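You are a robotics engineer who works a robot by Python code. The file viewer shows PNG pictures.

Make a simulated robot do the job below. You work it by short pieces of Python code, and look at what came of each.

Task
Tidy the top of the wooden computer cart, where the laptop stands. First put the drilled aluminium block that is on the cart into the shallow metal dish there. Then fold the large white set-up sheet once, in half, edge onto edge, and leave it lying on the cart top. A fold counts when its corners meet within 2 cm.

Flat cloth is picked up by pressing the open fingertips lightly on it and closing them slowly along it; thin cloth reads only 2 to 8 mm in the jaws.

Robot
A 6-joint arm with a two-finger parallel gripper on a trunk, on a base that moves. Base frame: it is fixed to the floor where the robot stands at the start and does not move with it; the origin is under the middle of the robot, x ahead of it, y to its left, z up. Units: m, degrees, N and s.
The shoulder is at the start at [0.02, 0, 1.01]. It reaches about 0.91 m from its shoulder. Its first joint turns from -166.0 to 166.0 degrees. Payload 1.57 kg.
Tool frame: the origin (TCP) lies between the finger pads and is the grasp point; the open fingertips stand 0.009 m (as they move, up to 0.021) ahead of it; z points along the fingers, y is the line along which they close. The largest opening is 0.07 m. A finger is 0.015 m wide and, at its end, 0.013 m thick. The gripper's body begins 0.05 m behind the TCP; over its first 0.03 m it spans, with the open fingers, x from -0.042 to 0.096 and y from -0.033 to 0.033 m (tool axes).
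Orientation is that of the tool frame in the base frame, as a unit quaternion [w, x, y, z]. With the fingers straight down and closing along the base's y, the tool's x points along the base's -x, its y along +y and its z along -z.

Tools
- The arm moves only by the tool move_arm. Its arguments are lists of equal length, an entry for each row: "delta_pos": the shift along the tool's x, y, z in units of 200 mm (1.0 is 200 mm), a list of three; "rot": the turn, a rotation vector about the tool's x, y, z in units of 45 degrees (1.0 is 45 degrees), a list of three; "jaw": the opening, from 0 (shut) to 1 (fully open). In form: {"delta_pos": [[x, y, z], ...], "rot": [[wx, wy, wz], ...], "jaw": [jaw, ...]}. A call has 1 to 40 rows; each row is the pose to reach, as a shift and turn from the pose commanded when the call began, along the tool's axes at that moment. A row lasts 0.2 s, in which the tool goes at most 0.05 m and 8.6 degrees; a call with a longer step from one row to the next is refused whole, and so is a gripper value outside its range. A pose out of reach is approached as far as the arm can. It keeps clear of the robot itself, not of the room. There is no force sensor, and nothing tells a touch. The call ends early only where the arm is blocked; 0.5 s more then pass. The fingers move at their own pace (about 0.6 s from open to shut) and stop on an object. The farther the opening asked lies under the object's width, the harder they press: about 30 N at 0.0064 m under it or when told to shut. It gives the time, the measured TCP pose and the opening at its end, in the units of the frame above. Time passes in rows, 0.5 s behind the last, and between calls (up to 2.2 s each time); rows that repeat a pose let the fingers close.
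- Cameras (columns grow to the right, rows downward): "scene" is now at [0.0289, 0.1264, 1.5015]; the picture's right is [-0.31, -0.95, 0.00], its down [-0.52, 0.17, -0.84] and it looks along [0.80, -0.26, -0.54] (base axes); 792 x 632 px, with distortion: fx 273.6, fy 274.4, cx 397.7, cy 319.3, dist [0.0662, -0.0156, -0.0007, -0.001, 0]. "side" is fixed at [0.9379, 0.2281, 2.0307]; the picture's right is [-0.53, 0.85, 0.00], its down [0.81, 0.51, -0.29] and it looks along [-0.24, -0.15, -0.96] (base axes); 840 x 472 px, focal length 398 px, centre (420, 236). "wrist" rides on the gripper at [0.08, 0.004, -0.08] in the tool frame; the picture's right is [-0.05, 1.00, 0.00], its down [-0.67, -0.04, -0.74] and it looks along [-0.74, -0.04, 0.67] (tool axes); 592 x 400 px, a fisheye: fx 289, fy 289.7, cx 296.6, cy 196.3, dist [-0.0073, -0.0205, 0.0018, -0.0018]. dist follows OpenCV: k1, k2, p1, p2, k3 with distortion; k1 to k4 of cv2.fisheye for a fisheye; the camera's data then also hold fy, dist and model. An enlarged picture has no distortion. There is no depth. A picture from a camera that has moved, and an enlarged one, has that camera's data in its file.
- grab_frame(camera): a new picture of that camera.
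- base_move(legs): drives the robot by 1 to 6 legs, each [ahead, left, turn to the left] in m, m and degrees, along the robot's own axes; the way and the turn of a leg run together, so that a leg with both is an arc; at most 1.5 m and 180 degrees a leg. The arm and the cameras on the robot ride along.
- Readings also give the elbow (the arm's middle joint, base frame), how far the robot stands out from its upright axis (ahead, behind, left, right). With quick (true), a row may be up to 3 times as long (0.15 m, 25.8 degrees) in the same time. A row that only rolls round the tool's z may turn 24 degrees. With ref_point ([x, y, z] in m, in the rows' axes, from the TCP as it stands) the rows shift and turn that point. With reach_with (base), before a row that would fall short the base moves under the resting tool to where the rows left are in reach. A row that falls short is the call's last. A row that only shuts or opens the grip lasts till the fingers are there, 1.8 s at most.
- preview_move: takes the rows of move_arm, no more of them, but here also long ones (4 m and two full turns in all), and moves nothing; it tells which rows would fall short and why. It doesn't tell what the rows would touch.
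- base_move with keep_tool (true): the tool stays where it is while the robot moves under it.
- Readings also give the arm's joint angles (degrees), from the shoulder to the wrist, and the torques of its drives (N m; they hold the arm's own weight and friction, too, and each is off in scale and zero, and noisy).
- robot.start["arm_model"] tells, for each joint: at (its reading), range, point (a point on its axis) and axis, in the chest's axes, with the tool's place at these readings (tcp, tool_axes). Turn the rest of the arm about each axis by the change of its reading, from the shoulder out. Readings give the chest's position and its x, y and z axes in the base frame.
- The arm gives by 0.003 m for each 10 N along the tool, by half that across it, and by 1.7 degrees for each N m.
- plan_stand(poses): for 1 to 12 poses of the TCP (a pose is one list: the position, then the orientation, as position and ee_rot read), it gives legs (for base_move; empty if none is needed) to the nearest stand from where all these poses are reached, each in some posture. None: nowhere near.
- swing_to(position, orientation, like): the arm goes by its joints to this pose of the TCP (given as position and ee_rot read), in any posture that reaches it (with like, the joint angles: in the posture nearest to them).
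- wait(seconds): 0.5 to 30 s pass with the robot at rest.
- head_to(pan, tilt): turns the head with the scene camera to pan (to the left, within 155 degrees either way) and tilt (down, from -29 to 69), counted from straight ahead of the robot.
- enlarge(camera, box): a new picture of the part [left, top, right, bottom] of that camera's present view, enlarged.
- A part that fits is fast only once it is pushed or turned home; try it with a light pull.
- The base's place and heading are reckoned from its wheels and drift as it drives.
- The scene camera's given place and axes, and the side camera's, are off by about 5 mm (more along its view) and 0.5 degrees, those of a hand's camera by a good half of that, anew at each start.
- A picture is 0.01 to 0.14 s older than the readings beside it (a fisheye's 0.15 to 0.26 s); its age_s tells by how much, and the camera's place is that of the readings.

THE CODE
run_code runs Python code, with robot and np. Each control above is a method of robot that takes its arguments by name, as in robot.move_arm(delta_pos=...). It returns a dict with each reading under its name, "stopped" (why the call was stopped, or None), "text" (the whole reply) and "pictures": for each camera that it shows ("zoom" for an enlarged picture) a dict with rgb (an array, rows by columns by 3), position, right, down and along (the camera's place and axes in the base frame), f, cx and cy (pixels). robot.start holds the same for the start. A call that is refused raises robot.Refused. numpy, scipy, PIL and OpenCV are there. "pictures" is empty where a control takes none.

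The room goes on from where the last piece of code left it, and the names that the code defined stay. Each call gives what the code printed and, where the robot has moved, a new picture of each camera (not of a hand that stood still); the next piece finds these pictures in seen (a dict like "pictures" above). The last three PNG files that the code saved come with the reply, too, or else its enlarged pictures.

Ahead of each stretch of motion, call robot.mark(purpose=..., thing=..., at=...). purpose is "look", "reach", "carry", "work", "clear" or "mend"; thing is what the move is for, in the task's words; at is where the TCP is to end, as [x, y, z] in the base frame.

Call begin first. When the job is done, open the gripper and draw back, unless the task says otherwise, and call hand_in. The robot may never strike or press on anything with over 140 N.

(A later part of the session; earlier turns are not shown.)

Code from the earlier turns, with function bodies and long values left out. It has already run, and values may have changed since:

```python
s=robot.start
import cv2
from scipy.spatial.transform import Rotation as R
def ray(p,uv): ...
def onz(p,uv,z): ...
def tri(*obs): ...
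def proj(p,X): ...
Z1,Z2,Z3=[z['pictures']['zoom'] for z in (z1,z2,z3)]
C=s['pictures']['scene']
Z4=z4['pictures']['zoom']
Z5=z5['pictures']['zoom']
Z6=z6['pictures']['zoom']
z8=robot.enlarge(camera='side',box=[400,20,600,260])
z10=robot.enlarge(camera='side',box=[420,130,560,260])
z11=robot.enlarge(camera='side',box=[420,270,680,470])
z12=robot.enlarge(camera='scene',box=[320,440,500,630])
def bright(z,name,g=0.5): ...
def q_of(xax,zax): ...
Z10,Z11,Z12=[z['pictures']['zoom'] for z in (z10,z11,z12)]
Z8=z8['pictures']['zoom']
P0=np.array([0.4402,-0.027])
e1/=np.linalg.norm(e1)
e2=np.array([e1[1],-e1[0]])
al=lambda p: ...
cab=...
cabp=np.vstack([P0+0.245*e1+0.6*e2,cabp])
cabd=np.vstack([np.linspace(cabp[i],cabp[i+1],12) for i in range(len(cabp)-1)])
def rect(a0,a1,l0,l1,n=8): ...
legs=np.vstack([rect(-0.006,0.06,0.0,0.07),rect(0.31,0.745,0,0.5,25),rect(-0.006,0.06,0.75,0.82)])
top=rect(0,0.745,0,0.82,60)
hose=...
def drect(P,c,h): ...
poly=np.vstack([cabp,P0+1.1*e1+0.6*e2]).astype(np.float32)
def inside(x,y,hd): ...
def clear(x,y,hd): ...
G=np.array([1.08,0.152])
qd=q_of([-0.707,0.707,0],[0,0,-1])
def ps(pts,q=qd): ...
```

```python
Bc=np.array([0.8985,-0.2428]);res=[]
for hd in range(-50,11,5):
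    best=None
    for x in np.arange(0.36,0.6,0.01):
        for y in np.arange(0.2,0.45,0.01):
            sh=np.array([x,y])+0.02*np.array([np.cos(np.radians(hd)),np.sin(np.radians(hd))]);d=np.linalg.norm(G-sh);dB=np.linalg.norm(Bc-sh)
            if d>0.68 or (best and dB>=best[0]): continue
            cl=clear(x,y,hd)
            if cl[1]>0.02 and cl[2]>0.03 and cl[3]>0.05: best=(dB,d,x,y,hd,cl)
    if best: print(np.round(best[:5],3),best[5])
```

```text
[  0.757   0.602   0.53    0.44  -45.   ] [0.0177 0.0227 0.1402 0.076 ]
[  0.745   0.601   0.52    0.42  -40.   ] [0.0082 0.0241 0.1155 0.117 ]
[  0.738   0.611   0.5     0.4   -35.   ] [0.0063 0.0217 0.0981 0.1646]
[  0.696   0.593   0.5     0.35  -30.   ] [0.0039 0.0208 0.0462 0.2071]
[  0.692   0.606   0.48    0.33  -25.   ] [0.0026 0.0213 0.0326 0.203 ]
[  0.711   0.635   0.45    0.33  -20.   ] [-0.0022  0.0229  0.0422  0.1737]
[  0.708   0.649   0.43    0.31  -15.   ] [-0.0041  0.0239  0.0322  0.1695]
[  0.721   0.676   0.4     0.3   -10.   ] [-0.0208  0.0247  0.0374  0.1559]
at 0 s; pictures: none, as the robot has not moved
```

```python
def leg_for(p,q):
    th=np.radians(q[2]-p[2]);h=np.radians(p[2]);d=np.array(q[:2])-p[:2]
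    d=np.array([[np.cos(h),np.sin(h)],[-np.sin(h),np.cos(h)]])@d
    V=np.eye(2) if abs(th)<1e-6 else np.array([[np.sin(th),-(1-np.cos(th))],[1-np.cos(th),np.sin(th)]])/th
    return [*map(float,np.linalg.solve(V,d)),float(q[2]-p[2])]
def along(p,leg,n=15):
    out=[]
    for t in np.linspace(0,1,n):
        th=np.radians(leg[2])*t;h=np.radians(p[2])
        V=np.eye(2) if abs(th)<1e-6 else np.array([[np.sin(th),-(1-np.cos(th))],[1-np.cos(th),np.sin(th)]])/th
        d=np.array([[np.cos(h),-np.sin(h)],[np.sin(h),np.cos(h)]])@V@(np.array(leg[:2])*t)
        out.append((p[0]+d[0],p[1]+d[1],p[2]+leg[2]*t))
    return out
p0=np.array([-0.0026,0.0029,0.1])
for mid,fin in [((0.2,0.41,-8),(0.47,0.345,-25)),((0.22,0.42,-10),(0.47,0.35,-25)),((0.25,0.44,-15),(0.47,0.35,-25))]:
    l1=leg_for(p0,mid);l2=leg_for(np.array(mid),fin)
    c1=np.array([clear(*p) for p in along(p0,l1)]);c2=np.array([clear(*p) for p in along(np.array(mid),l2)])
    print(mid,fin,np.round(l1,3),np.round(l2,3),c1.min(0),c2.min(0),c2[-1])
AM=s['arm_model']
def fk(q):
    T=np.eye(4)
    pts=[]
    for i in range(7):
        ax=np.array(AM['axis'][i],float);pt=np.array(AM['point'][i])
        pts.append(T[:3,:3]@pt+T[:3,3])
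        if np.linalg.norm(ax)<0.5: continue
        Rm=R.from_rotvec(ax/np.linalg.norm(ax)*np.radians(q[i]-AM['at'][i])).as_matrix()
        M=np.eye(4);M[:3,:3]=Rm;M[:3,3]=pt-Rm@pt;T=T@M
    return T[:3,:3]@np.array(AM['tcp'])+T[:3,3],T[:3,:3]@np.array(AM['tool_axes']).T,pts
from scipy.optimize import least_squares
def ik(pos,Rm,stand,q0):
    Rb=R.from_euler('z',stand[2],degrees=True).as_matrix();ob=np.array([stand[0],stand[1],1.0088])
    p=Rb.T@(np.array(pos)-ob);Rt=Rb.T@Rm
    idx=[0,1,3,4,5,6]
    def f(x):
        q=np.zeros(7);q[idx]=x;P,Q,_=fk(q)
        return np.r_[(P-p)*10,R.from_matrix(Q@Rt.T).as_rotvec()]
    r=least_squares(f,np.array(q0)[idx],x_scale=30);q=np.zeros(7);q[idx]=r.x
    return q,np.linalg.norm(r.fun)
def Rxz(x,z):
    z=np.array(z,float);z/=np.linalg.norm(z);x=np.array(x,float);x-=z*(x@z);x/=np.linalg.norm(x);return np.c_[x,np.cross(z,x),z]
def Ryaw(a): return Rxz([-np.cos(np.radians(a)),-np.sin(np.radians(a)),0],[0,0,-1])
u=np.array([0.7071,0.7071,0]);v=np.array([0.7071,-0.7071,0]);Zv=np.array([0,0,1.])
Rf=lambda ph:Rxz(-v,-Zv*np.cos(np.radians(ph))+u*np.sin(np.radians(ph)))
st=(0.47,0.35,-25);q=AM['at']
M0=np.array([1.0908,0.162,0.91])
for name,pos,Rm in [('blk',[0.739,0.033,0.935],Ryaw(-32.5)),('dish',[0.55,-0.069,0.94],Ryaw(3.5)),('pinch',M0-0.035*u+0.01*Zv,Rf(0)),('mid',M0-0.21*u+0.18*Zv,Rf(10)),('3/4',M0-0.32*u+0.1*Zv,Rf(40)),('end',M0-0.39*u+0.03*Zv,Rf(55)),('back',M0-0.47*u+0.08*Zv,Rf(55)),('B',[0.9,-0.22,0.92],Rf(0))]:
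    q,e=ik(pos,Rm,st,q);print(name,np.round(q,1),round(e,4))
```

```text
(0.2, 0.41, -8) (0.47, 0.345, -25) [ 0.174  0.42  -8.1  ] [  0.278   0.014 -17.   ] [0.1015 0.0002 0.1954 0.1589] [-0.0341  0.0048  0.0505  0.1124] [0.0022 0.0215 0.0505 0.1871]
(0.22, 0.42, -10) (0.47, 0.35, -25) [  0.186   0.435 -10.1  ] [  0.26    0.008 -15.   ] [ 0.0895 -0.0033  0.1918  0.1389] [-0.0344  0.0092  0.0545  0.1065] [-0.0016  0.0214  0.0545  0.1821]
(0.25, 0.44, -15) (0.47, 0.35, -25) [  0.194   0.468 -15.1  ] [  0.238  -0.009 -10.   ] [ 0.0688 -0.0018  0.1939  0.113 ] [-0.0337  0.0091  0.0545  0.1002] [-0.0016  0.0214  0.0545  0.1821]
blk [ 25.8  13.2   0.  122.1  -0.1  44.7 -18.2] 0.0
dish [ 56.3  14.9   0.  118.7  -0.1  46.4 -84.7] 0.0
pinch [-5.6 44.1  0.  73.6 -0.  62.3 25.6] 0.0
mid [14.1 27.1  0.  74.9 10.2 77.2  3.7] 0.0
3/4 [ 34.5  34.5   0.   82.8  39.5  77.9 -28.4] 0.0
end [ 44.   47.5   0.   78.   48.5  86.4 -41.8] 0.0
back [ 50.5  49.9   0.   64.7  45.4  98.  -37.7] 0.0
B [28.7 62.4  0.  39.  -0.1 78.7 -8.7] 0.0
at 0 s; pictures: none, as the robot has not moved
```

```python
fin=(0.468,0.356,-25)
out=[]
for mx in (0.08,0.12,0.16,0.2):
  for my in (0.38,0.42,0.46):
    for mh in (0,-6,-12):
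        mid=(mx,my,mh)
        l1=leg_for(p0,mid);l2=leg_for(np.array(mid),fin)
        c1=np.array([clear(*p) for p in along(p0,l1)]);c2=np.array([clear(*p) for p in along(np.array(mid),l2)])
        out.append((min(c1[:,1].min(),c2[:,1].min()),c1[:,1].min(),mid,np.round(l1,3),np.round(l2,3),c2[:,3].min()))
for o in sorted(out,key=lambda o:-o[0])[:14]: print(o)
print(clear(*fin))
```

```text
(np.float64(0.018744254162597528), np.float64(0.02614305744297224), (0.16, 0.46, -6), array([ 0.139,  0.465, -6.1  ]), array([  0.326,  -0.018, -19.   ]), np.float64(0.08775447464458375))
(np.float64(0.01874425416259749), np.float64(0.0493695419437315), (0.08, 0.46, 0), array([ 0.083,  0.457, -0.1  ]), array([  0.405,  -0.018, -25.   ]), np.float64(0.08943191003042134))
(np.float64(0.01874425416259749), np.float64(0.03232369233772864), (0.12, 0.46, 0), array([ 0.123,  0.457, -0.1  ]), array([  0.365,  -0.026, -25.   ]), np.float64(0.08197106977790711))
(np.float64(0.01721262177253355), np.float64(0.02610870248596714), (0.12, 0.42, 0), array([ 0.123,  0.417, -0.1  ]), array([  0.356,   0.013, -25.   ]), np.float64(0.09794756093090554))
(np.float64(0.014851293739751623), np.float64(0.045141845923366786), (0.12, 0.46, -6), array([ 0.099,  0.463, -6.1  ]), array([  0.365,  -0.007, -19.   ]), np.float64(0.09559642501288582))
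(np.float64(0.014663518789214), np.float64(0.02173863910009112), (0.2, 0.46, -12), array([  0.154,   0.477, -12.1  ]), array([  0.288,  -0.014, -13.   ]), np.float64(0.09348521269918297))
(np.float64(0.01406811637022723), np.float64(0.01406811637022723), (0.16, 0.46, 0), array([ 0.163,  0.457, -0.1  ]), array([  0.326,  -0.035, -25.   ]), np.float64(0.07462135838804926))
(np.float64(0.013177305077484477), np.float64(0.04560710620241393), (0.08, 0.42, 0), array([ 0.083,  0.417, -0.1  ]), array([  0.396,   0.022, -25.   ]), np.float64(0.1033565485525672))
(np.float64(0.011126066270584462), np.float64(0.01907250894095211), (0.16, 0.42, -6), array([ 0.141,  0.425, -6.1  ]), array([  0.315,   0.021, -19.   ]), np.float64(0.10601658114032136))
(np.float64(0.010909961549011346), np.float64(0.06412896356756048), (0.08, 0.46, -6), array([ 0.059,  0.461, -6.1  ]), array([  0.404,   0.003, -19.   ]), np.float64(0.10241730190345869))
(np.float64(0.009515329370184122), np.float64(0.04098636841775033), (0.16, 0.46, -12), array([  0.115,   0.472, -12.1  ]), array([  0.326,  -0.001, -13.   ]), np.float64(0.102820692662454))
(np.float64(0.008087491039710806), np.float64(0.019591468709629703), (0.12, 0.38, 0), array([ 0.123,  0.377, -0.1  ]), array([  0.348,   0.052, -25.   ]), np.float64(0.11412247645249637))
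(np.float64(0.007510713199007216), np.float64(0.007510713199007216), (0.2, 0.46, -6), array([ 0.179,  0.467, -6.1  ]), array([  0.287,  -0.029, -19.   ]), np.float64(0.07838188860754985))
(np.float64(0.006795975865460421), np.float64(0.006795975865460421), (0.16, 0.42, 0), array([ 0.163,  0.417, -0.1  ]), array([  0.317,   0.004, -25.   ]), np.float64(0.09237382872447472))
[-0.0013  0.0187  0.0605  0.176 ]
at 0 s; pictures: none, as the robot has not moved
```

```python
mid=(0.13,0.455,-3);fin=(0.457,0.35,-25)
l1=leg_for(p0,mid);l2=leg_for(np.array(mid),fin)
print(np.array([clear(*p) for p in along(p0,l1)]).min(0),np.array([clear(*p) for p in along(np.array(mid),l2)]).min(0),clear(*fin))
robot.mark(purpose='reach',thing='drilled aluminium block',at=[0.739,0.033,0.932])
r=robot.base_move(legs=[l1,l2]);print(r['text'])
```

```text
[0.1459 0.0328 0.2308 0.2041] [-0.0347  0.0094  0.0618  0.0953] [0.0081 0.0137 0.0618 0.1814]
clock: 4.7
position: [0.793, 0.1164, 1.1805]
ee_rot: [-0.002, 0.212, 0.977, 0.0]
opening: 0.0694
joint angles: [9.6, -2.6, 0.0, 98.7, 0.0, 83.9, -9.6]
joint torques: [-0.06, -8.35, 0.68, -12.7, -0.16, 0.17, 0.02]
elbow: [0.4922, 0.3194, 1.3771]
robot x, y, heading: [0.4616, 0.3388, -24.4]
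stands out: [0.442, 0.352, 0.298, 0.329]
chest position: [0.4584, 0.3377, 1.0099]
chest axes: [[0.91, -0.4146, -0.0008], [0.4146, 0.91, -0.0006], [0.0009, 0.0002, 1.0]]
head pan, tilt: [-17.8, 32.9]
at 5 s; pictures: scene, wrist, side
```

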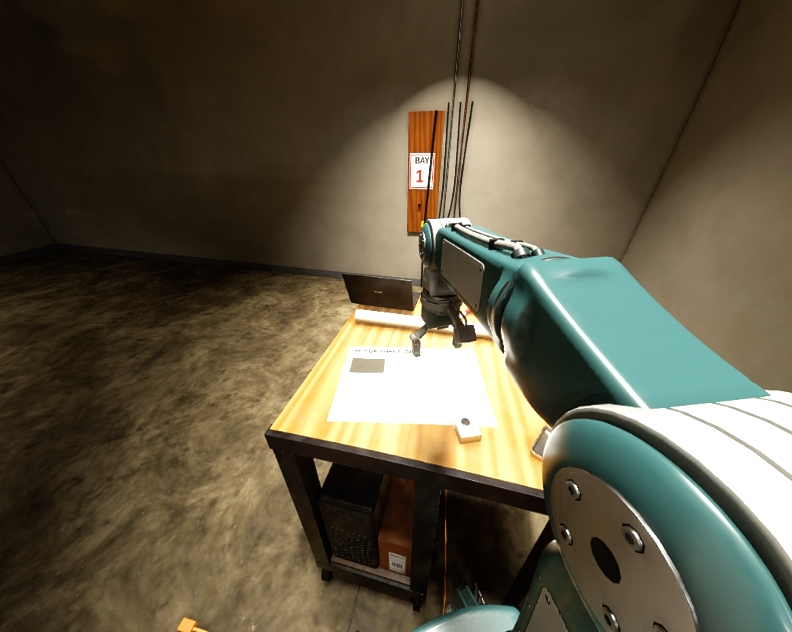

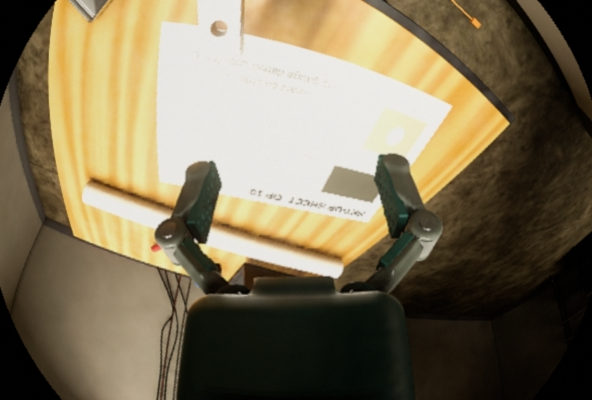

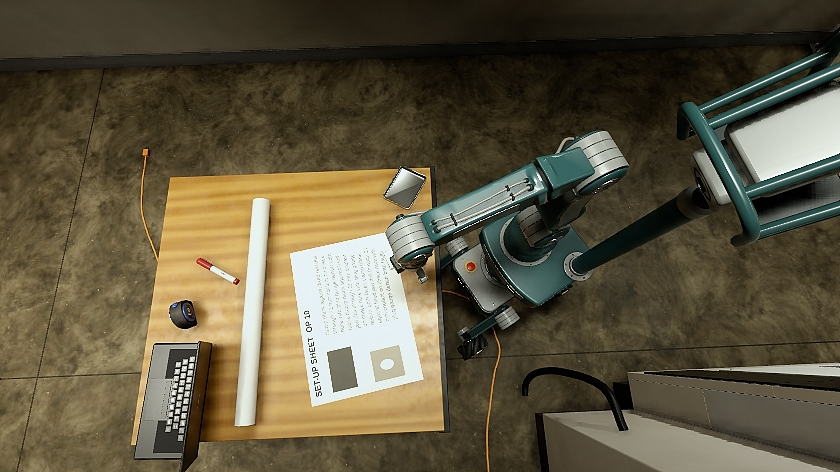

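```python
def zoom(cam,box):
    return robot.enlarge(camera=cam,box=list(map(float,box)))['pictures']['zoom']
C2=zoom('scene',[315,320,515,460]);W2=zoom('wrist',[130,0,290,130]);W3=zoom('wrist',[330,80,470,235])
for p in (C2,W2,W3): print({a:b for a,b in p.items() if a!='rgb'},p['rgb'].shape)
```

```text
{'position': array([0.5357, 0.441 , 1.5015]), 'right': array([-0.6726, -0.74  ,  0.0008]), 'down': array([-0.4024,  0.3649, -0.8396]), 'along': array([ 0.621 , -0.565 , -0.5432]), 'f': 1093.0, 'cx': 328.0, 'cy': 38.5, 'age_s': 0.115} (632, 792, 3)
{'position': array([0.7205, 0.154 , 1.2615]), 'right': array([ 0.4615,  0.8872, -0.0022]), 'down': array([ 0.5944, -0.3074,  0.7431]), 'along': array([ 0.6586, -0.3442, -0.6691]), 'f': 734.5, 'cx': 608.9, 'cy': 739.4, 'age_s': 0.215} (592, 592, 3)
{'position': array([0.7205, 0.154 , 1.2615]), 'right': array([ 0.4615,  0.8872, -0.0022]), 'down': array([ 0.5944, -0.3074,  0.7431]), 'along': array([ 0.6586, -0.3442, -0.6691]), 'f': 909.0, 'cx': -94.7, 'cy': 451.2, 'age_s': 0.215} (592, 592, 3)
at 5 s; pictures: 031_zoom.png, 032_zoom.png, 033_zoom.png
```

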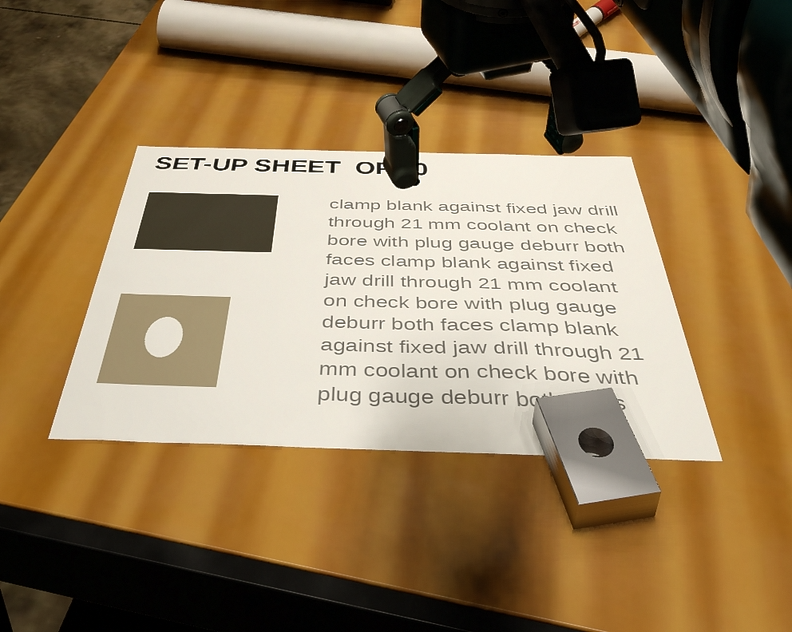

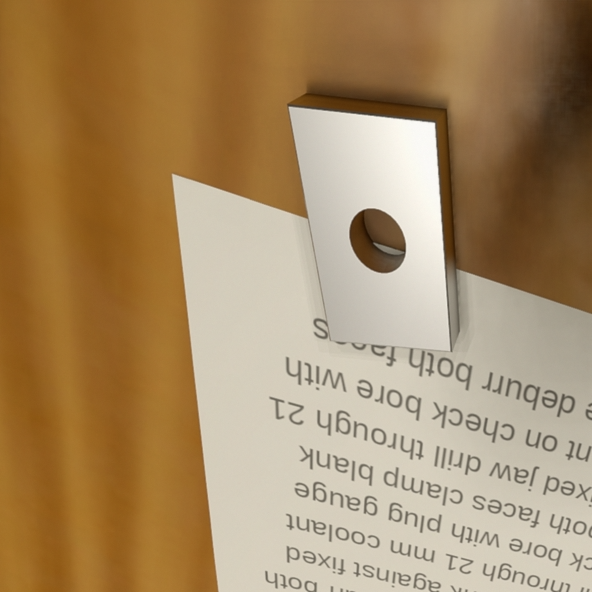

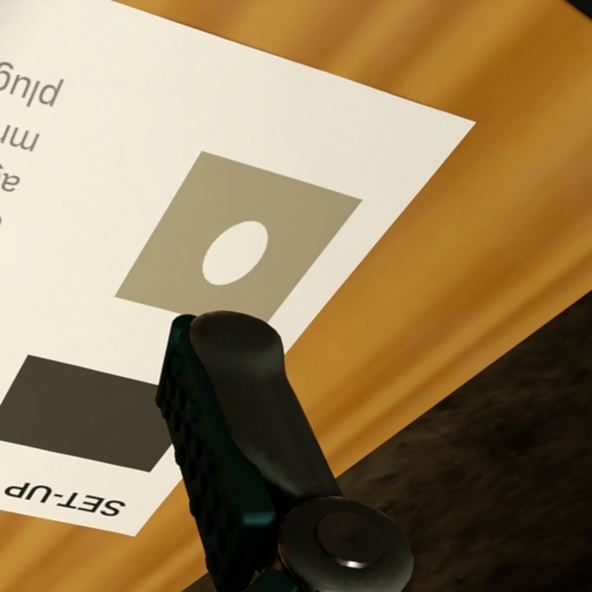

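```python
for k,uv in {'A':(722,461.5),'B':(631.5,157),'C':(137.5,146),'D':(48.5,438.5)}.items(): print(k,'scene',onz(C2,uv,0.91))
print('wrist A',onz(W2,(172,173.5),0.91),'D',onz(W3,(476.5,122.5),0.91),'C',onz(W3,(134.5,536),0.91))
print('hole',onz(C2,(596,442),0.935),onz(W2,(377.5,240.5),0.935))
# observations: (camera group, picture, point, uv); group: side, c0,w0 (before drive), c,w (after)
OBS=[]
def add(g,p,d,Rt=None):
    for k,uv in d.items(): OBS.append((g,p,k,np.array(uv,float)))
add('side',Z1,{'A':(455.5,137.5),'B':(285.5,174),'C':(323,432.5),'D':(510,387)})
add('side',Z6,{'A':(309.5,50),'h':(373,236),'b1':(440,134),'b2':(496,254),'b3':(305,340),'b4':(251,217)})
add('c0',Z3,{'A':(486.5,377.5),'B':(643,193),'C':(288.5,101),'D':(81,238)})
add('c0',Z5,{'A':(675,434),'h':(379.5,285),'b1':(416,393),'b2':(231,361),'b3':(346,187),'b4':(521,215)})
add('w0',Z4,{'A':(304,409),'h':(406,490),'b1':(409,446),'b2':(477,468),'b4':(337,509)})
add('c',C2,{'A':(722,461.5),'B':(631.5,157),'C':(137.5,146),'D':(48.5,438.5),'h':(596,442),'b1':(661,492),'b2':(578,503),'b3':(535,397),'b4':(612,388)})
add('w',W2,{'A':(172,173.5),'h':(377.5,240.5),'b1':(288,105),'b2':(435,122.5),'b3':(451,351),'b4':(330,341)})
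add('w',W3,{'D':(476.5,122.5),'C':(134.5,536)})
X0={'A':[0.687,-0.0315,0.91],'B':[0.8985,-0.2428,0.91],'C':[1.196,0.057,0.91],'D':[0.985,0.267,0.91],'h':[0.739,0.032,0.935],'b1':[0.694,0.031,0.935],'b2':[0.721,0.074,0.935],'b3':[0.784,0.034,0.935],'b4':[0.756,-0.009,0.935]}
def corr(p,e,drift=None):
    Rm=np.c_[p['right'],p['down'],p['along']];U,_,Vt=np.linalg.svd(Rm);Rm=U@Vt
    pos=np.array(p['position'])+Rm@e[:3];Rm=Rm@R.from_rotvec(e[3:]).as_matrix()
    if drift is not None:
        Rd=R.from_euler('z',drift[2]).as_matrix();c=np.array([0.8,0,0]);pos=Rd@(pos-c)+c+[drift[0],drift[1],0];Rm=Rd@Rm
    o=dict(p);o.update(position=pos,right=Rm[:,0],down=Rm[:,1],along=Rm[:,2]);return o
CAL={}
def fix(g,p,cal=None):
    cal=cal or CAL
    e=cal[{'side':'s','c0':'c','c':'c','w0':'w','w':'w'}[g]]
    return corr(p,e,cal['d'] if g in('side','c0','w0') else None)
def ba(extra=None):
    names=list(X0)
    def un(x): return {'s':x[0:6],'c':x[6:12],'w':x[12:18],'d':x[18:21]},{n:x[21+3*i:24+3*i] for i,n in enumerate(names)}
    def f(x):
        cal,P=un(x);out=[];cache={}
        for g,p,k,uv in OBS:
            if id(p) not in cache: cache[id(p)]=fix(g,p,cal)
            out+=list((proj(cache[id(p)],P[k])-uv)/max(0.7,p['f']*0.0012))
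        for k,sp,sr in (('s',0.005,0.4),('c',0.004,0.4),('w',0.0025,0.25)): out+=list(cal[k][:3]/sp)+list(cal[k][3:]/np.radians(sr))
        out+=list(cal['d']/[0.02,0.02,0.03])
        zs=[P[k][2] for k in 'ABCD'];out+=[(z-np.mean(zs))/0.0003 for z in zs]
        if extra: out+=extra(cal,P)
        return np.array(out)
    x0=np.r_[np.zeros(21),np.concatenate([X0[n] for n in names])]
    r=least_squares(f,x0,x_scale=0.01);cal,P=un(r.x);CAL.update(cal)
    sd=np.sqrt(np.diag(np.linalg.inv(r.jac.T@r.jac)))
    print('rms',np.sqrt(np.mean(r.fun**2)),'max',np.abs(r.fun).max());print(cal)
    for i,n in enumerate(names): print(n,P[n],sd[21+3*i:24+3*i])
    return P
P=ba()
print([np.linalg.norm(P[a]-P[b]) for a,b in ('AB','BC','CD','DA')])
```

```text
A scene [ 0.6876 -0.0296  0.91  ]
B scene [ 0.9001 -0.2409  0.91  ]
C scene [1.1959 0.0629 0.91  ]
D scene [0.9847 0.2726 0.91  ]
wrist A [ 0.6996 -0.026   0.91  ] D [0.9951 0.2754 0.91  ] C [1.2067 0.0667 0.91  ]
hole [0.7399 0.0347 0.935 ] [0.751  0.0385 0.935 ]
rms 0.6391694353867312 max 3.318932945031982
{'s': array([ 0.    ,  0.0032, -0.0015, -0.0064, -0.0012,  0.0012]), 'c': array([-0.0025,  0.0013,  0.005 ,  0.0055, -0.0057,  0.0039]), 'w': array([-0.0011, -0.0005, -0.0026, -0.0014, -0.0002, -0.0007]), 'd': array([0.0003, 0.0007, 0.0062])}
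A [ 0.6973 -0.0263  0.9111] [0.0024 0.0029 0.0038]
B [ 0.9096 -0.2361  0.9112] [0.0029 0.0039 0.0038]
C [1.2055 0.0659 0.9112] [0.0037 0.0031 0.0038]
D [0.993  0.275  0.9112] [0.0028 0.0026 0.0038]
h [0.7489 0.0377 0.9351] [0.0023 0.0027 0.0037]
b1 [0.7042 0.0364 0.9345] [0.0023 0.0027 0.0037]
b2 [0.7311 0.0784 0.9338] [0.0022 0.0026 0.0037]
b3 [0.794  0.0388 0.9356] [0.0023 0.0027 0.0039]
b4 [ 0.7675 -0.0039  0.9346] [0.0023 0.0028 0.0037]
[np.float64(0.2984381409206594), np.float64(0.4228669583745266), np.float64(0.2981236904100134), np.float64(0.42215478448398236)]
at 5 s; pictures: none, as the robot has not moved
```

```python
from scipy.spatial.transform import Slerp
from scipy.interpolate import PchipInterpolator, CubicSpline
def Rq(q): return R.from_quat([q[1],q[2],q[3],q[0]]).as_matrix()
CMD={'p':np.array(r['position']),'R':Rq(r['ee_rot']),'j':1.0}
LOG=[]
def rows_of(poses):
    dp=[(CMD['R'].T@(p-CMD['p'])/0.2).tolist() for p,_,_ in poses]
    ro=[(R.from_matrix(CMD['R'].T@Rm).as_rotvec()/np.radians(45)).tolist() for _,Rm,_ in poses]
    return dict(delta_pos=dp,rot=ro,jaw=[float(np.clip(j,0,1)) for _,_,j in poses])
def send(poses,quiet=False):
    global r
    r=robot.move_arm(**rows_of(poses))
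    CMD.update(p=np.array(poses[-1][0]),R=poses[-1][1],j=poses[-1][2])
    e=np.array(r['position'])-CMD['p'];er=np.degrees(R.from_matrix(Rq(r['ee_rot'])@CMD['R'].T).as_rotvec())
    LOG.append((dict(CMD),r))
    print('t',r['clock'],'pos',r['position'],'err mm',np.round(e*1000,1),'rot err',np.round(er,2),'open',r['opening'],'stopped',r['stopped'],'tq',r['joint torques'])
    if r['stopped']: print(r['text'])
    return r
def path(wps,vmax=0.04,wmax=7.0,nmin=2,ease=True):
    # wps: list of (p,R,jaw); smooth curve from the commanded pose through them
    W_=[(CMD['p'],CMD['R'],CMD['j'])]+[(np.array(p,float),Rm,j) for p,Rm,j in wps]
    d=[max(np.linalg.norm(W_[i+1][0]-W_[i][0])/vmax,np.degrees(R.from_matrix(W_[i][1].T@W_[i+1][1]).magnitude())/wmax,1e-3) for i in range(len(W_)-1)]
    T=np.r_[0,np.cumsum(d)]
    fp=PchipInterpolator(T,np.array([w[0] for w in W_]));fr=Slerp(T,R.from_matrix([w[1] for w in W_]))
    n=max(nmin,int(np.ceil(T[-1]+(1.5 if ease else 0))))
    while True:
        if ease and n>=3:
            w=np.ones(n);w[0]=0.5;w[-1]=0.35
            if n>=5: w[1]=0.85;w[-2]=0.75
        else: w=np.ones(n)
        ts=np.minimum(np.cumsum(w)/w.sum()*T[-1],T[-1])
        ps=[(fp(t),fr(t).as_matrix(),float(np.interp(t,T,[x[2] for x in W_]))) for t in ts]
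        al_=[W_[0]]+ps
        if all(np.linalg.norm(al_[i+1][0]-al_[i][0])<0.049 and np.degrees(R.from_matrix(al_[i][1].T@al_[i+1][1]).magnitude())<8.4 for i in range(n)): return ps
        n+=1
lg=(P['b4']+P['b3']-P['b1']-P['b2'])/2;sh=(P['b2']+P['b3']-P['b1']-P['b4'])/2
yb=(np.degrees(np.arctan2(lg[1],lg[0]))+np.degrees(np.arctan2(sh[1],sh[0]))-90)/2
cb=np.mean([P[k] for k in('b1','b2','b3','b4')],0);print(yb,cb,np.linalg.norm(lg),np.linalg.norm(sh))
ps=path([([cb[0]+0.004,cb[1]+0.008,1.06],Ryaw(yb),1),([cb[0],cb[1],0.975],Ryaw(yb),1)])
print(len(ps),robot.preview_move(**rows_of(ps))['text'])
robot.mark(purpose='reach',thing='drilled aluminium block',at=[float(cb[0]),float(cb[1]),0.935])
send(ps)
W4=zoom('wrist',[150,60,450,300]);C3=zoom('scene',[420,350,520,460])
```

```text
-32.247625852069284 [0.7492 0.0374 0.9346] 0.07471641409946936 0.05007039927032146
8 every row is in reach
t 7.3 pos [0.7476, 0.0359, 0.9761] err mm [-1.6 -1.5  1.1] rot err [-0.02 -0.47  0.09] open 0.0694 stopped None tq [-0.43, -10.93, 0.72, -11.55, -0.15, 0.31, 0.06]
at 7 s; pictures: scene, wrist, side, 036_zoom.png, 037_zoom.png
```

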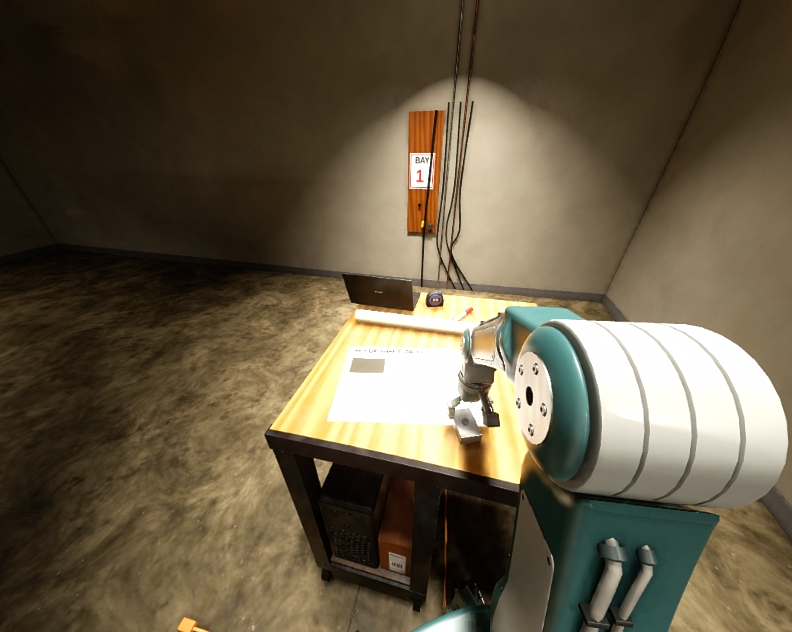

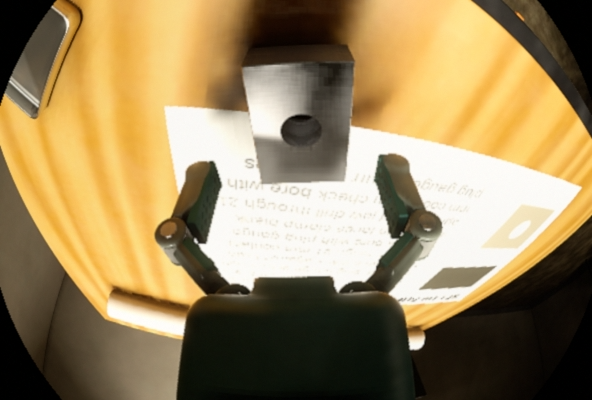

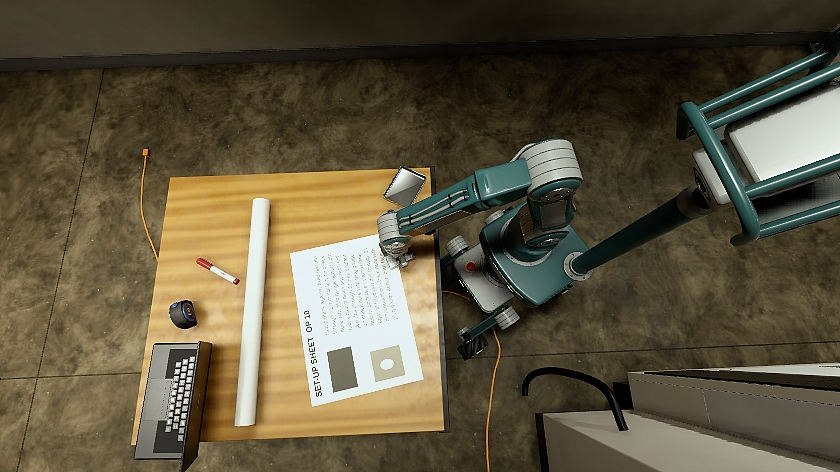

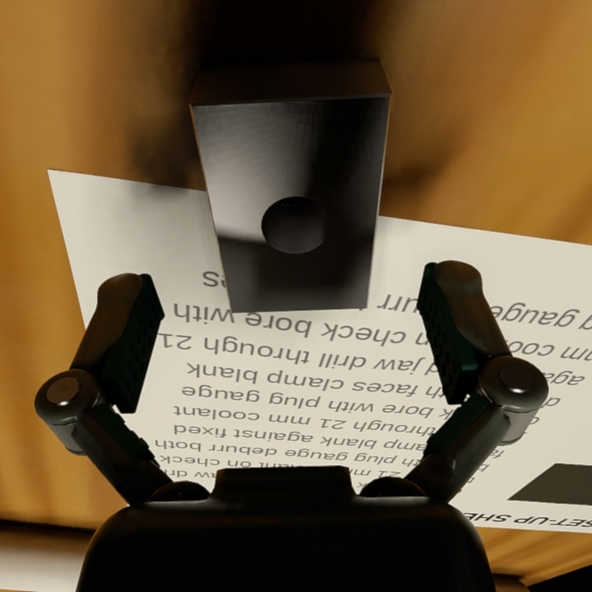

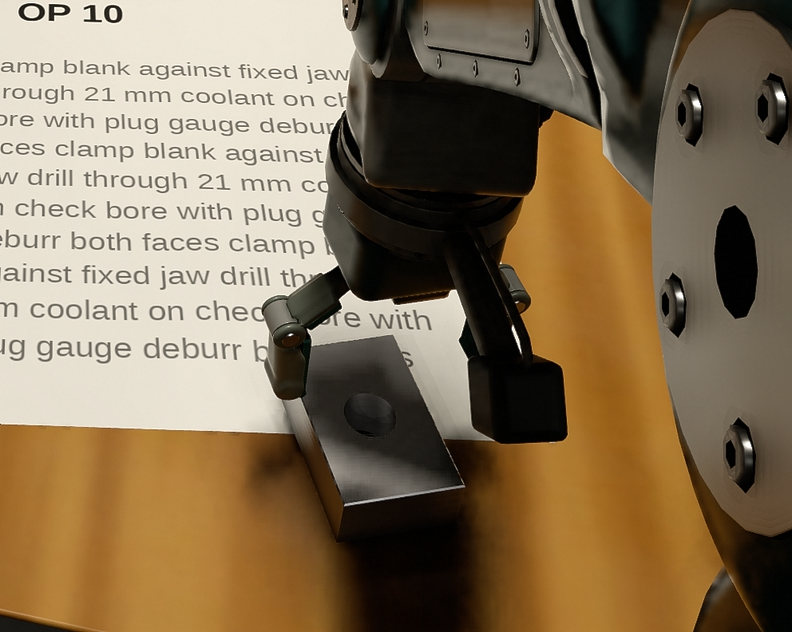

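```python
add('w',W4,{'A':(48,169.5),'b1':(191,106),'b2':(390,96),'b3':(367,308),'b4':(232,312.5)})
P=ba()
F1=zoom('wrist',[140,150,260,305]);F2=zoom('wrist',[335,145,455,300]);W5=zoom('wrist',[0,0,130,130])
TOOL={}
def tool_of(r): return np.array(r['position']),Rq(r['ee_rot'])
TOOL['open']=tool_of(r)
def in_tool(p,uv,T,x=0.0075):
    o,d=ray(p,uv);o=T[1].T@(o-T[0]);d=T[1].T@d
    return o+d*(x-o[0])/d[0]
for uv in [(149,274),(424,266),(63,391),(517,377)]: print(uv,in_tool(W4,uv,TOOL['open']),in_tool(fix('w',W4),uv,TOOL['open']))
```

```text
rms 0.7148879737666667 max 3.324375220814585
{'s': array([ 0.0002,  0.0017,  0.0012, -0.0036, -0.0031, -0.0006]), 'c': array([ 0.0006,  0.0004,  0.0068,  0.008 , -0.0061,  0.0009]), 'w': array([-0.0027, -0.0013, -0.0046, -0.009 , -0.0023, -0.0073]), 'd': array([0.0015, 0.0013, 0.0063])}
A [ 0.6968 -0.0288  0.9161] [0.002  0.0021 0.0024]
B [ 0.9084 -0.2373  0.9162] [0.0026 0.0029 0.0025]
C [1.2019 0.0641 0.9162] [0.0027 0.0028 0.0025]
D [0.9889 0.271  0.9161] [0.0022 0.0023 0.0025]
h [0.7477 0.0353 0.94  ] [0.002  0.0021 0.0024]
b1 [0.7035 0.0339 0.9392] [0.002  0.0021 0.0024]
b2 [0.73   0.0756 0.9387] [0.002  0.002  0.0023]
b3 [0.7926 0.0361 0.9398] [0.0021 0.0021 0.0023]
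b4 [ 0.7664 -0.0059  0.9397] [0.0021 0.0021 0.0023]
(149, 274) [ 0.0075 -0.0332  0.0061] [ 0.0075 -0.0379  0.0072]
(424, 266) [0.0075 0.0329 0.0048] [0.0075 0.0314 0.0066]
(63, 391) [ 0.0075 -0.0435 -0.0279] [ 0.0075 -0.0486 -0.0284]
(517, 377) [ 0.0075  0.0439 -0.0281] [ 0.0075  0.0434 -0.0276]
at 7 s; pictures: 039_zoom.png, 040_zoom.png, 041_zoom.png
```

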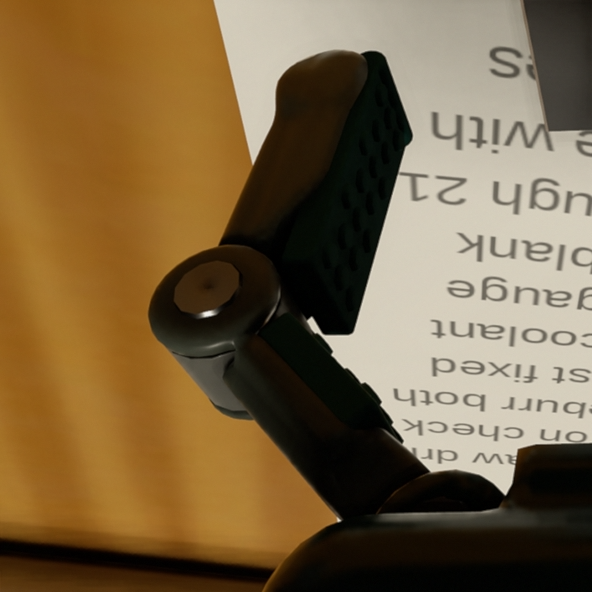

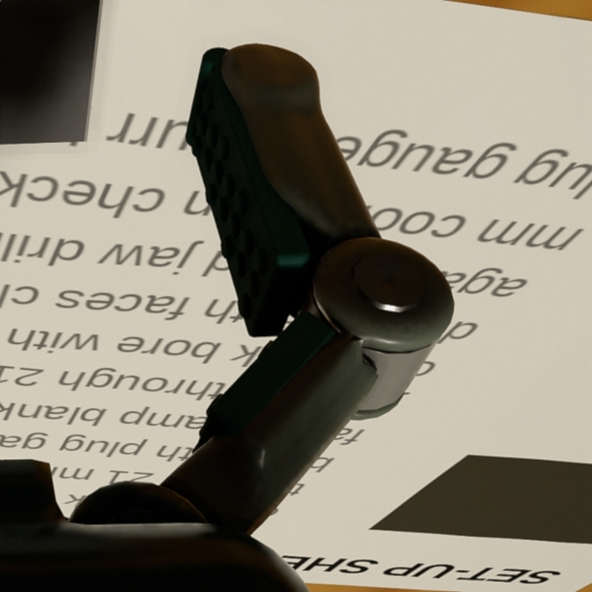

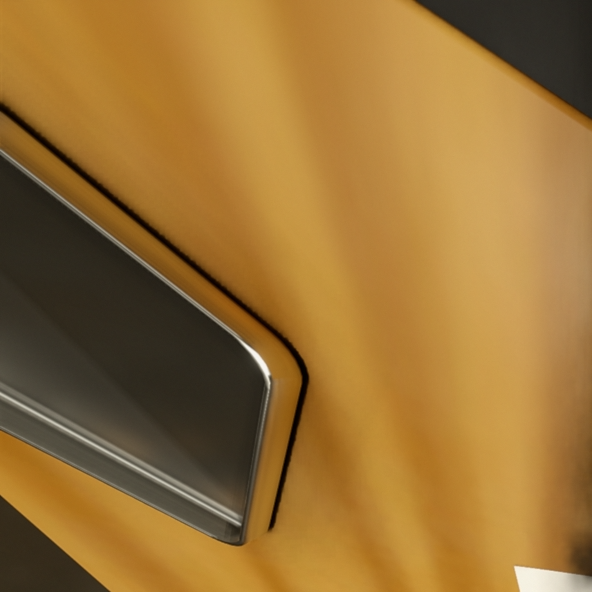

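```python
FO=[(F1,(382,55),[0.0072,-0.035,0.0087]),(F1,(413,138),[-0.0072,-0.035,0.0087]),(F2,(206,52),[0.0072,0.035,0.0087]),(F2,(187,140),[-0.0072,0.035,0.0087])]
add('side',Z2,{'d1':(412,53),'d2':(493,93),'d3':(431,201),'d4':(346,156)})
add('c0',Z3,{'d1':(690,527),'d2':(564,567),'d3':(502,439),'d4':(617,407)})
add('w0',Z4,{'d1':(120,139),'d2':(322,117),'d3':(328,323),'d4':(163,337)})
add('w',W5,{'d3':(264,362),'d4':(240,544)})
for k,x in {'d1':[0.4944,-0.1152,0.923],'d2':[0.489,-0.03,0.923],'d3':[0.6066,-0.022,0.924],'d4':[0.6113,-0.1089,0.925]}.items(): X0[k]=x
ZT=[None]
def ba():
    names=list(X0)
    views=sorted({tuple(np.round(p['position'],4)) for g,p,k,uv in OBS if g in('w','w0')})
    nP=21+3*len(names)
    def un(x): return {'s':x[0:6],'c':x[6:12],'w':x[12:18],'d':x[18:21]},{n:x[21+3*i:24+3*i] for i,n in enumerate(names)},x[nP:].reshape(-1,6)
    def f(x):
        cal,P,nz=un(x);out=[];cache={}
        for g,p,k,uv in OBS:
            if id(p) not in cache:
                q=fix(g,p,cal)
                if g in('w','w0'): q=corr(q,nz[views.index(tuple(np.round(p['position'],4)))])
                cache[id(p)]=q
            out+=list((proj(cache[id(p)],P[k])-uv)/(max(0.7,p['f']*0.0012)*(3 if k[0]=='d' else 1)))
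        for k,sp,sr in (('s',0.005,0.4),('c',0.004,0.4),('w',0.0025,0.25)): out+=list(cal[k][:3]/sp)+list(cal[k][3:]/np.radians(sr))
        out+=list(cal['d']/[0.02,0.02,0.03])
        out+=list((nz/np.r_[[0.001]*3,[np.radians(0.15)]*3]).ravel())
        zs=[P[k][2] for k in 'ABCD'];out+=[(z-np.mean(zs))/0.0003 for z in zs]
        T=TOOL['open']
        for p,uv,Xt in FO:
            o,d=ray(fix('w',p,cal),uv);out+=list(np.cross(T[0]+T[1]@np.array(Xt)-o,d)/0.0007)
        out.append((in_tool(fix('w',F1,cal),(208,287),T,0.012)[1]+in_tool(fix('w',F2,cal),(388,280),T,0.012)[1])/0.0004)
        if ZT[0]: out.append((np.mean(zs)-ZT[0])/0.0007)
        return np.array(out)
    x0=np.r_[np.zeros(21),np.concatenate([X0[n] for n in names]),np.zeros(6*len(views))]
    rr=least_squares(f,x0,x_scale=0.01);cal,P,nz=un(rr.x);CAL.update(cal)
    sd=np.sqrt(np.diag(np.linalg.inv(rr.jac.T@rr.jac)))
    print('rms',np.sqrt(np.mean(rr.fun**2)),'max',np.abs(rr.fun).max());print(cal);print(nz)
    for i,n in enumerate(names): print(n,P[n],sd[21+3*i:24+3*i])
    return P
P=ba()
print([np.linalg.norm(P[a]-P[b]) for a,b in ('AB','BC','CD','DA')])
T=TOOL['open']
for x in (0.009,0.012): print(in_tool(fix('w',F1),(208,287),T,x),in_tool(fix('w',F2),(388,280),T,x))
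print('base pin',in_tool(fix('w',F1),(445,520),T,0.012),in_tool(fix('w',F2),(135,530),T,0.012))
cb=np.mean([P[k] for k in('b1','b2','b3','b4')],0);print('block in tool',T[1].T@(cb-T[0]))
cd=np.mean([P[k] for k in('d1','d2','d3','d4')],0);lg=(P['d4']+P['d3']-P['d1']-P['d2'])/2;yd=np.degrees(np.arctan2(lg[1],lg[0]));print(cd,yd,np.linalg.norm(lg),np.linalg.norm(P['d2']+P['d3']-P['d1']-P['d4'])/2)
```

```text
rms 0.5218193292304694 max 3.0454981715204004
{'s': array([ 0.0006,  0.0023, -0.0005, -0.0056,  0.0001,  0.0001]), 'c': array([-0.0016, -0.0001,  0.0056,  0.0043, -0.0074,  0.0031]), 'w': array([-0.0005, -0.002 , -0.0037, -0.0033,  0.0007, -0.0002]), 'd': array([0.0027, 0.0001, 0.0046])}
[[ 0.0001 -0.0001 -0.0006 -0.0008  0.0007  0.0005]
 [ 0.0002 -0.0009 -0.0003  0.0004  0.0009 -0.0005]
 [-0.0005  0.0009  0.0005 -0.001  -0.0015 -0.    ]]
A [ 0.6974 -0.0255  0.913 ] [0.0011 0.0013 0.0017]
B [ 0.9093 -0.2346  0.913 ] [0.0019 0.0021 0.0017]
C [1.2046 0.0661 0.913 ] [0.0027 0.0019 0.0017]
D [0.9925 0.2746 0.9129] [0.0019 0.0014 0.0017]
h [0.7488 0.0385 0.9373] [0.0011 0.0011 0.0018]
b1 [0.7044 0.0372 0.9366] [0.001  0.0011 0.0017]
b2 [0.7311 0.0789 0.9363] [0.0011 0.001  0.0017]
b3 [0.7938 0.0392 0.9373] [0.0012 0.0011 0.0017]
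b4 [ 0.7674 -0.0029  0.9367] [0.0012 0.0012 0.0017]
d1 [ 0.5072 -0.1101  0.925 ] [0.003  0.0023 0.0049]
d2 [ 0.5011 -0.024   0.9252] [0.0027 0.002  0.0045]
d3 [ 0.6154 -0.016   0.9279] [0.0013 0.0016 0.002 ]
d4 [ 0.6224 -0.1021  0.9256] [0.0014 0.002  0.002 ]
[np.float64(0.29770246171579795), np.float64(0.42139505868594485), np.float64(0.29741842654553285), np.float64(0.42078833694808526)]
[ 0.009  -0.0452 -0.0272] [ 0.009   0.0448 -0.0274]
[ 0.012  -0.0432 -0.0293] [ 0.012   0.0432 -0.0296]
base pin [ 0.012  -0.0166 -0.0525] [ 0.012   0.0167 -0.0524]
block in tool [0.0001 0.0025 0.0394]
[ 0.5615 -0.063   0.9259] 3.981711910992753 0.11504961202579767 0.08635220808753886
at 7 s; pictures: none, as the robot has not moved
```

```python
g=np.array([cb[0]+0.001,cb[1]+0.001,0.937])
robot.mark(purpose='reach',thing='drilled aluminium block',at=g.tolist())
ps=path([(g,Ryaw(yb),1)],vmax=0.02)
ps+=[(g,Ryaw(yb),0.75),(g,Ryaw(yb),0.58)]
send(ps)
TOOL['blk']=tool_of(r)
F3=zoom('wrist',[170,110,430,310]);C4=zoom('scene',[430,375,520,460])
```

```text
t 9.3 pos [0.7489, 0.0391, 0.9386] err mm [-1.2 -0.   1.6] rot err [ 0.08 -0.14 -0.02] open 0.05 stopped None tq [-0.21, -11.36, 0.94, -10.66, -0.11, 0.19, 0.03]
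at 9 s; pictures: scene, wrist, side, 043_zoom.png, 044_zoom.png
```

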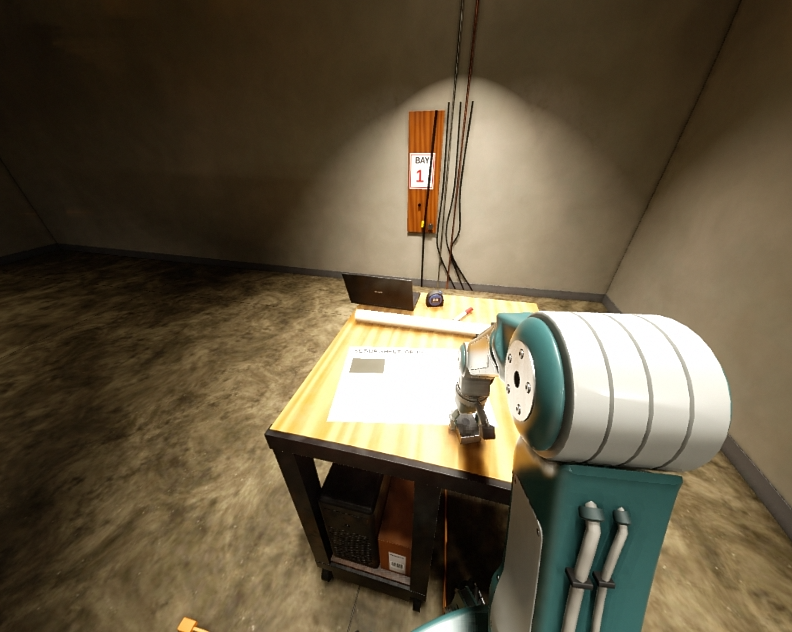

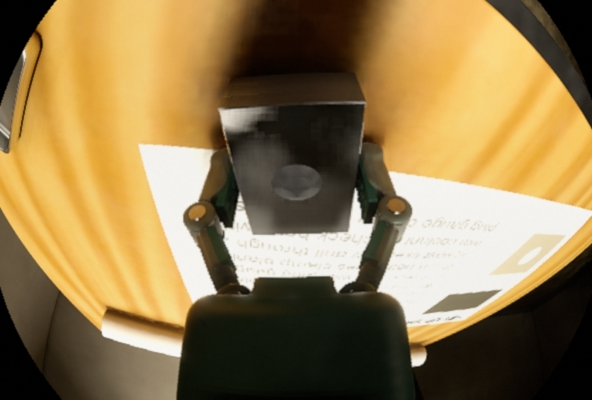

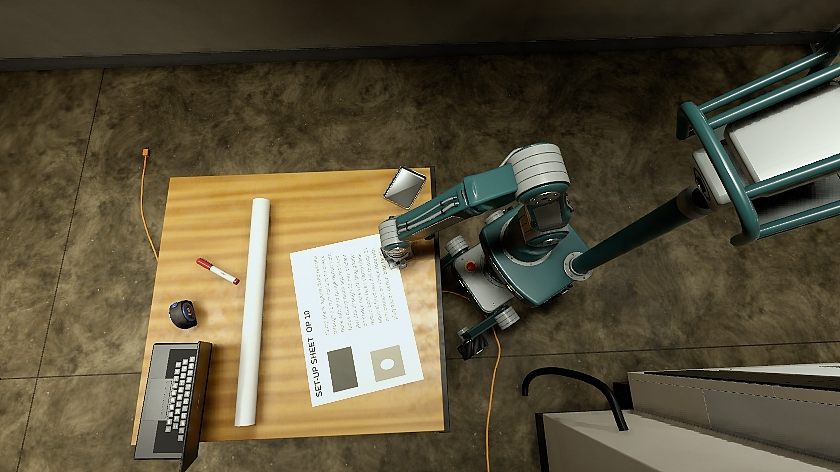

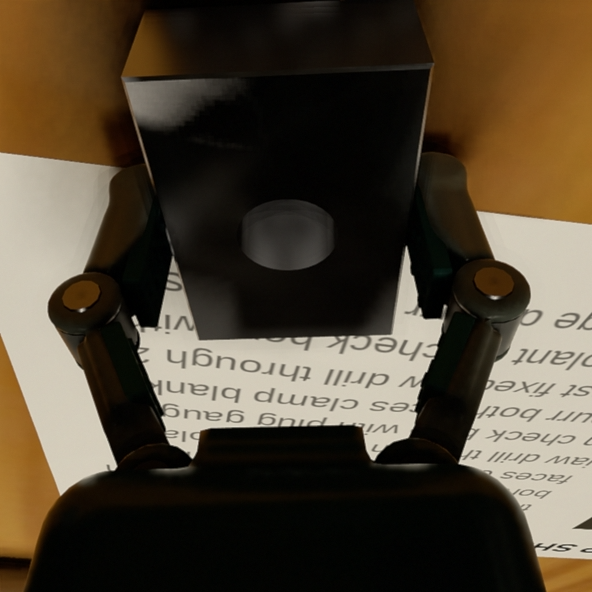

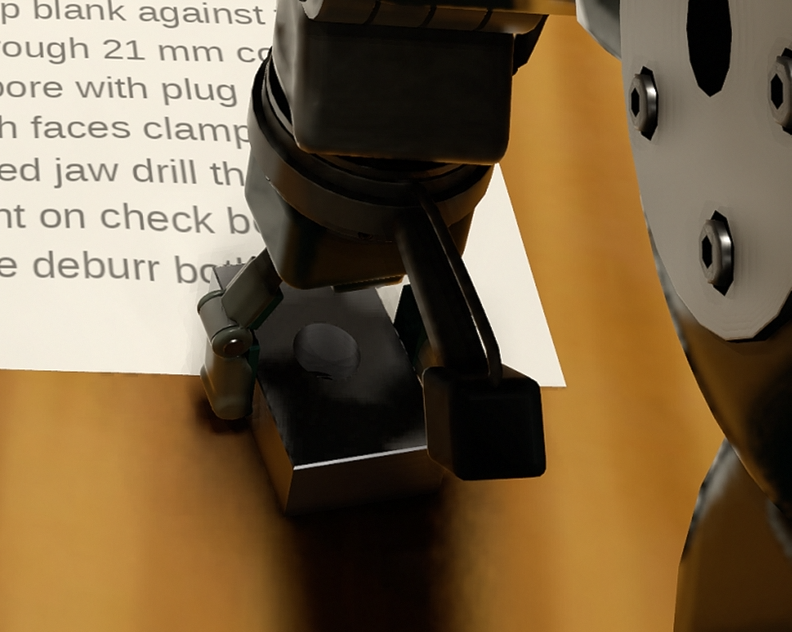

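```python
T=TOOL['blk']
for x in (0.009,0.0105,0.012): print(x,'50:',in_tool(fix('w',F3),(81,295),T,x),in_tool(fix('w',F3),(494,283),T,x),' 69.4:',in_tool(fix('w',F1),(208,287),TOOL['open'],x),in_tool(fix('w',F2),(388,280),TOOL['open'],x))
zc=0.962
robot.mark(purpose='carry',thing='drilled aluminium block',at=[float(cd[0]),float(cd[1]),0.938])
ps=path([(g+[-0.003,-0.002,0.035],Ryaw(yb+1),0.58),([(g[0]+cd[0])/2,(g[1]+cd[1])/2,0.995],Ryaw((yb+yd)/2),0.58),([cd[0]+0.008,cd[1]+0.004,0.98],Ryaw(yd-1),0.58),([cd[0],cd[1],zc],Ryaw(yd),0.58)],vmax=0.033)
print(len(ps),robot.preview_move(**rows_of(ps))['text'])
send(ps)
TOOL['over']=tool_of(r)
W6=zoom('wrist',[150,0,450,300]);S2=zoom('side',[360,150,450,230])
```

```text
0.009 50: [ 0.009  -0.037  -0.0192] [ 0.009   0.0342 -0.0195]  69.4: [ 0.009  -0.0452 -0.0272] [ 0.009   0.0448 -0.0274]
0.0105 50: [ 0.0105 -0.0362 -0.0204] [ 0.0105  0.0336 -0.0207]  69.4: [ 0.0105 -0.0442 -0.0283] [ 0.0105  0.044  -0.0285]
0.012 50: [ 0.012  -0.0354 -0.0216] [ 0.012   0.033  -0.0219]  69.4: [ 0.012  -0.0432 -0.0293] [ 0.012   0.0432 -0.0296]
10 every row is in reach
t 11.7 pos [0.5584, -0.0643, 0.9628] err mm [-3.1 -1.3  0.8] rot err [ 0.13 -0.34 -0.08] open 0.05 stopped None tq [-0.43, -12.41, 0.48, -12.33, -0.22, 0.3, 0.02]
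at 12 s; pictures: scene, wrist, side, 048_zoom.png, 049_zoom.png
```

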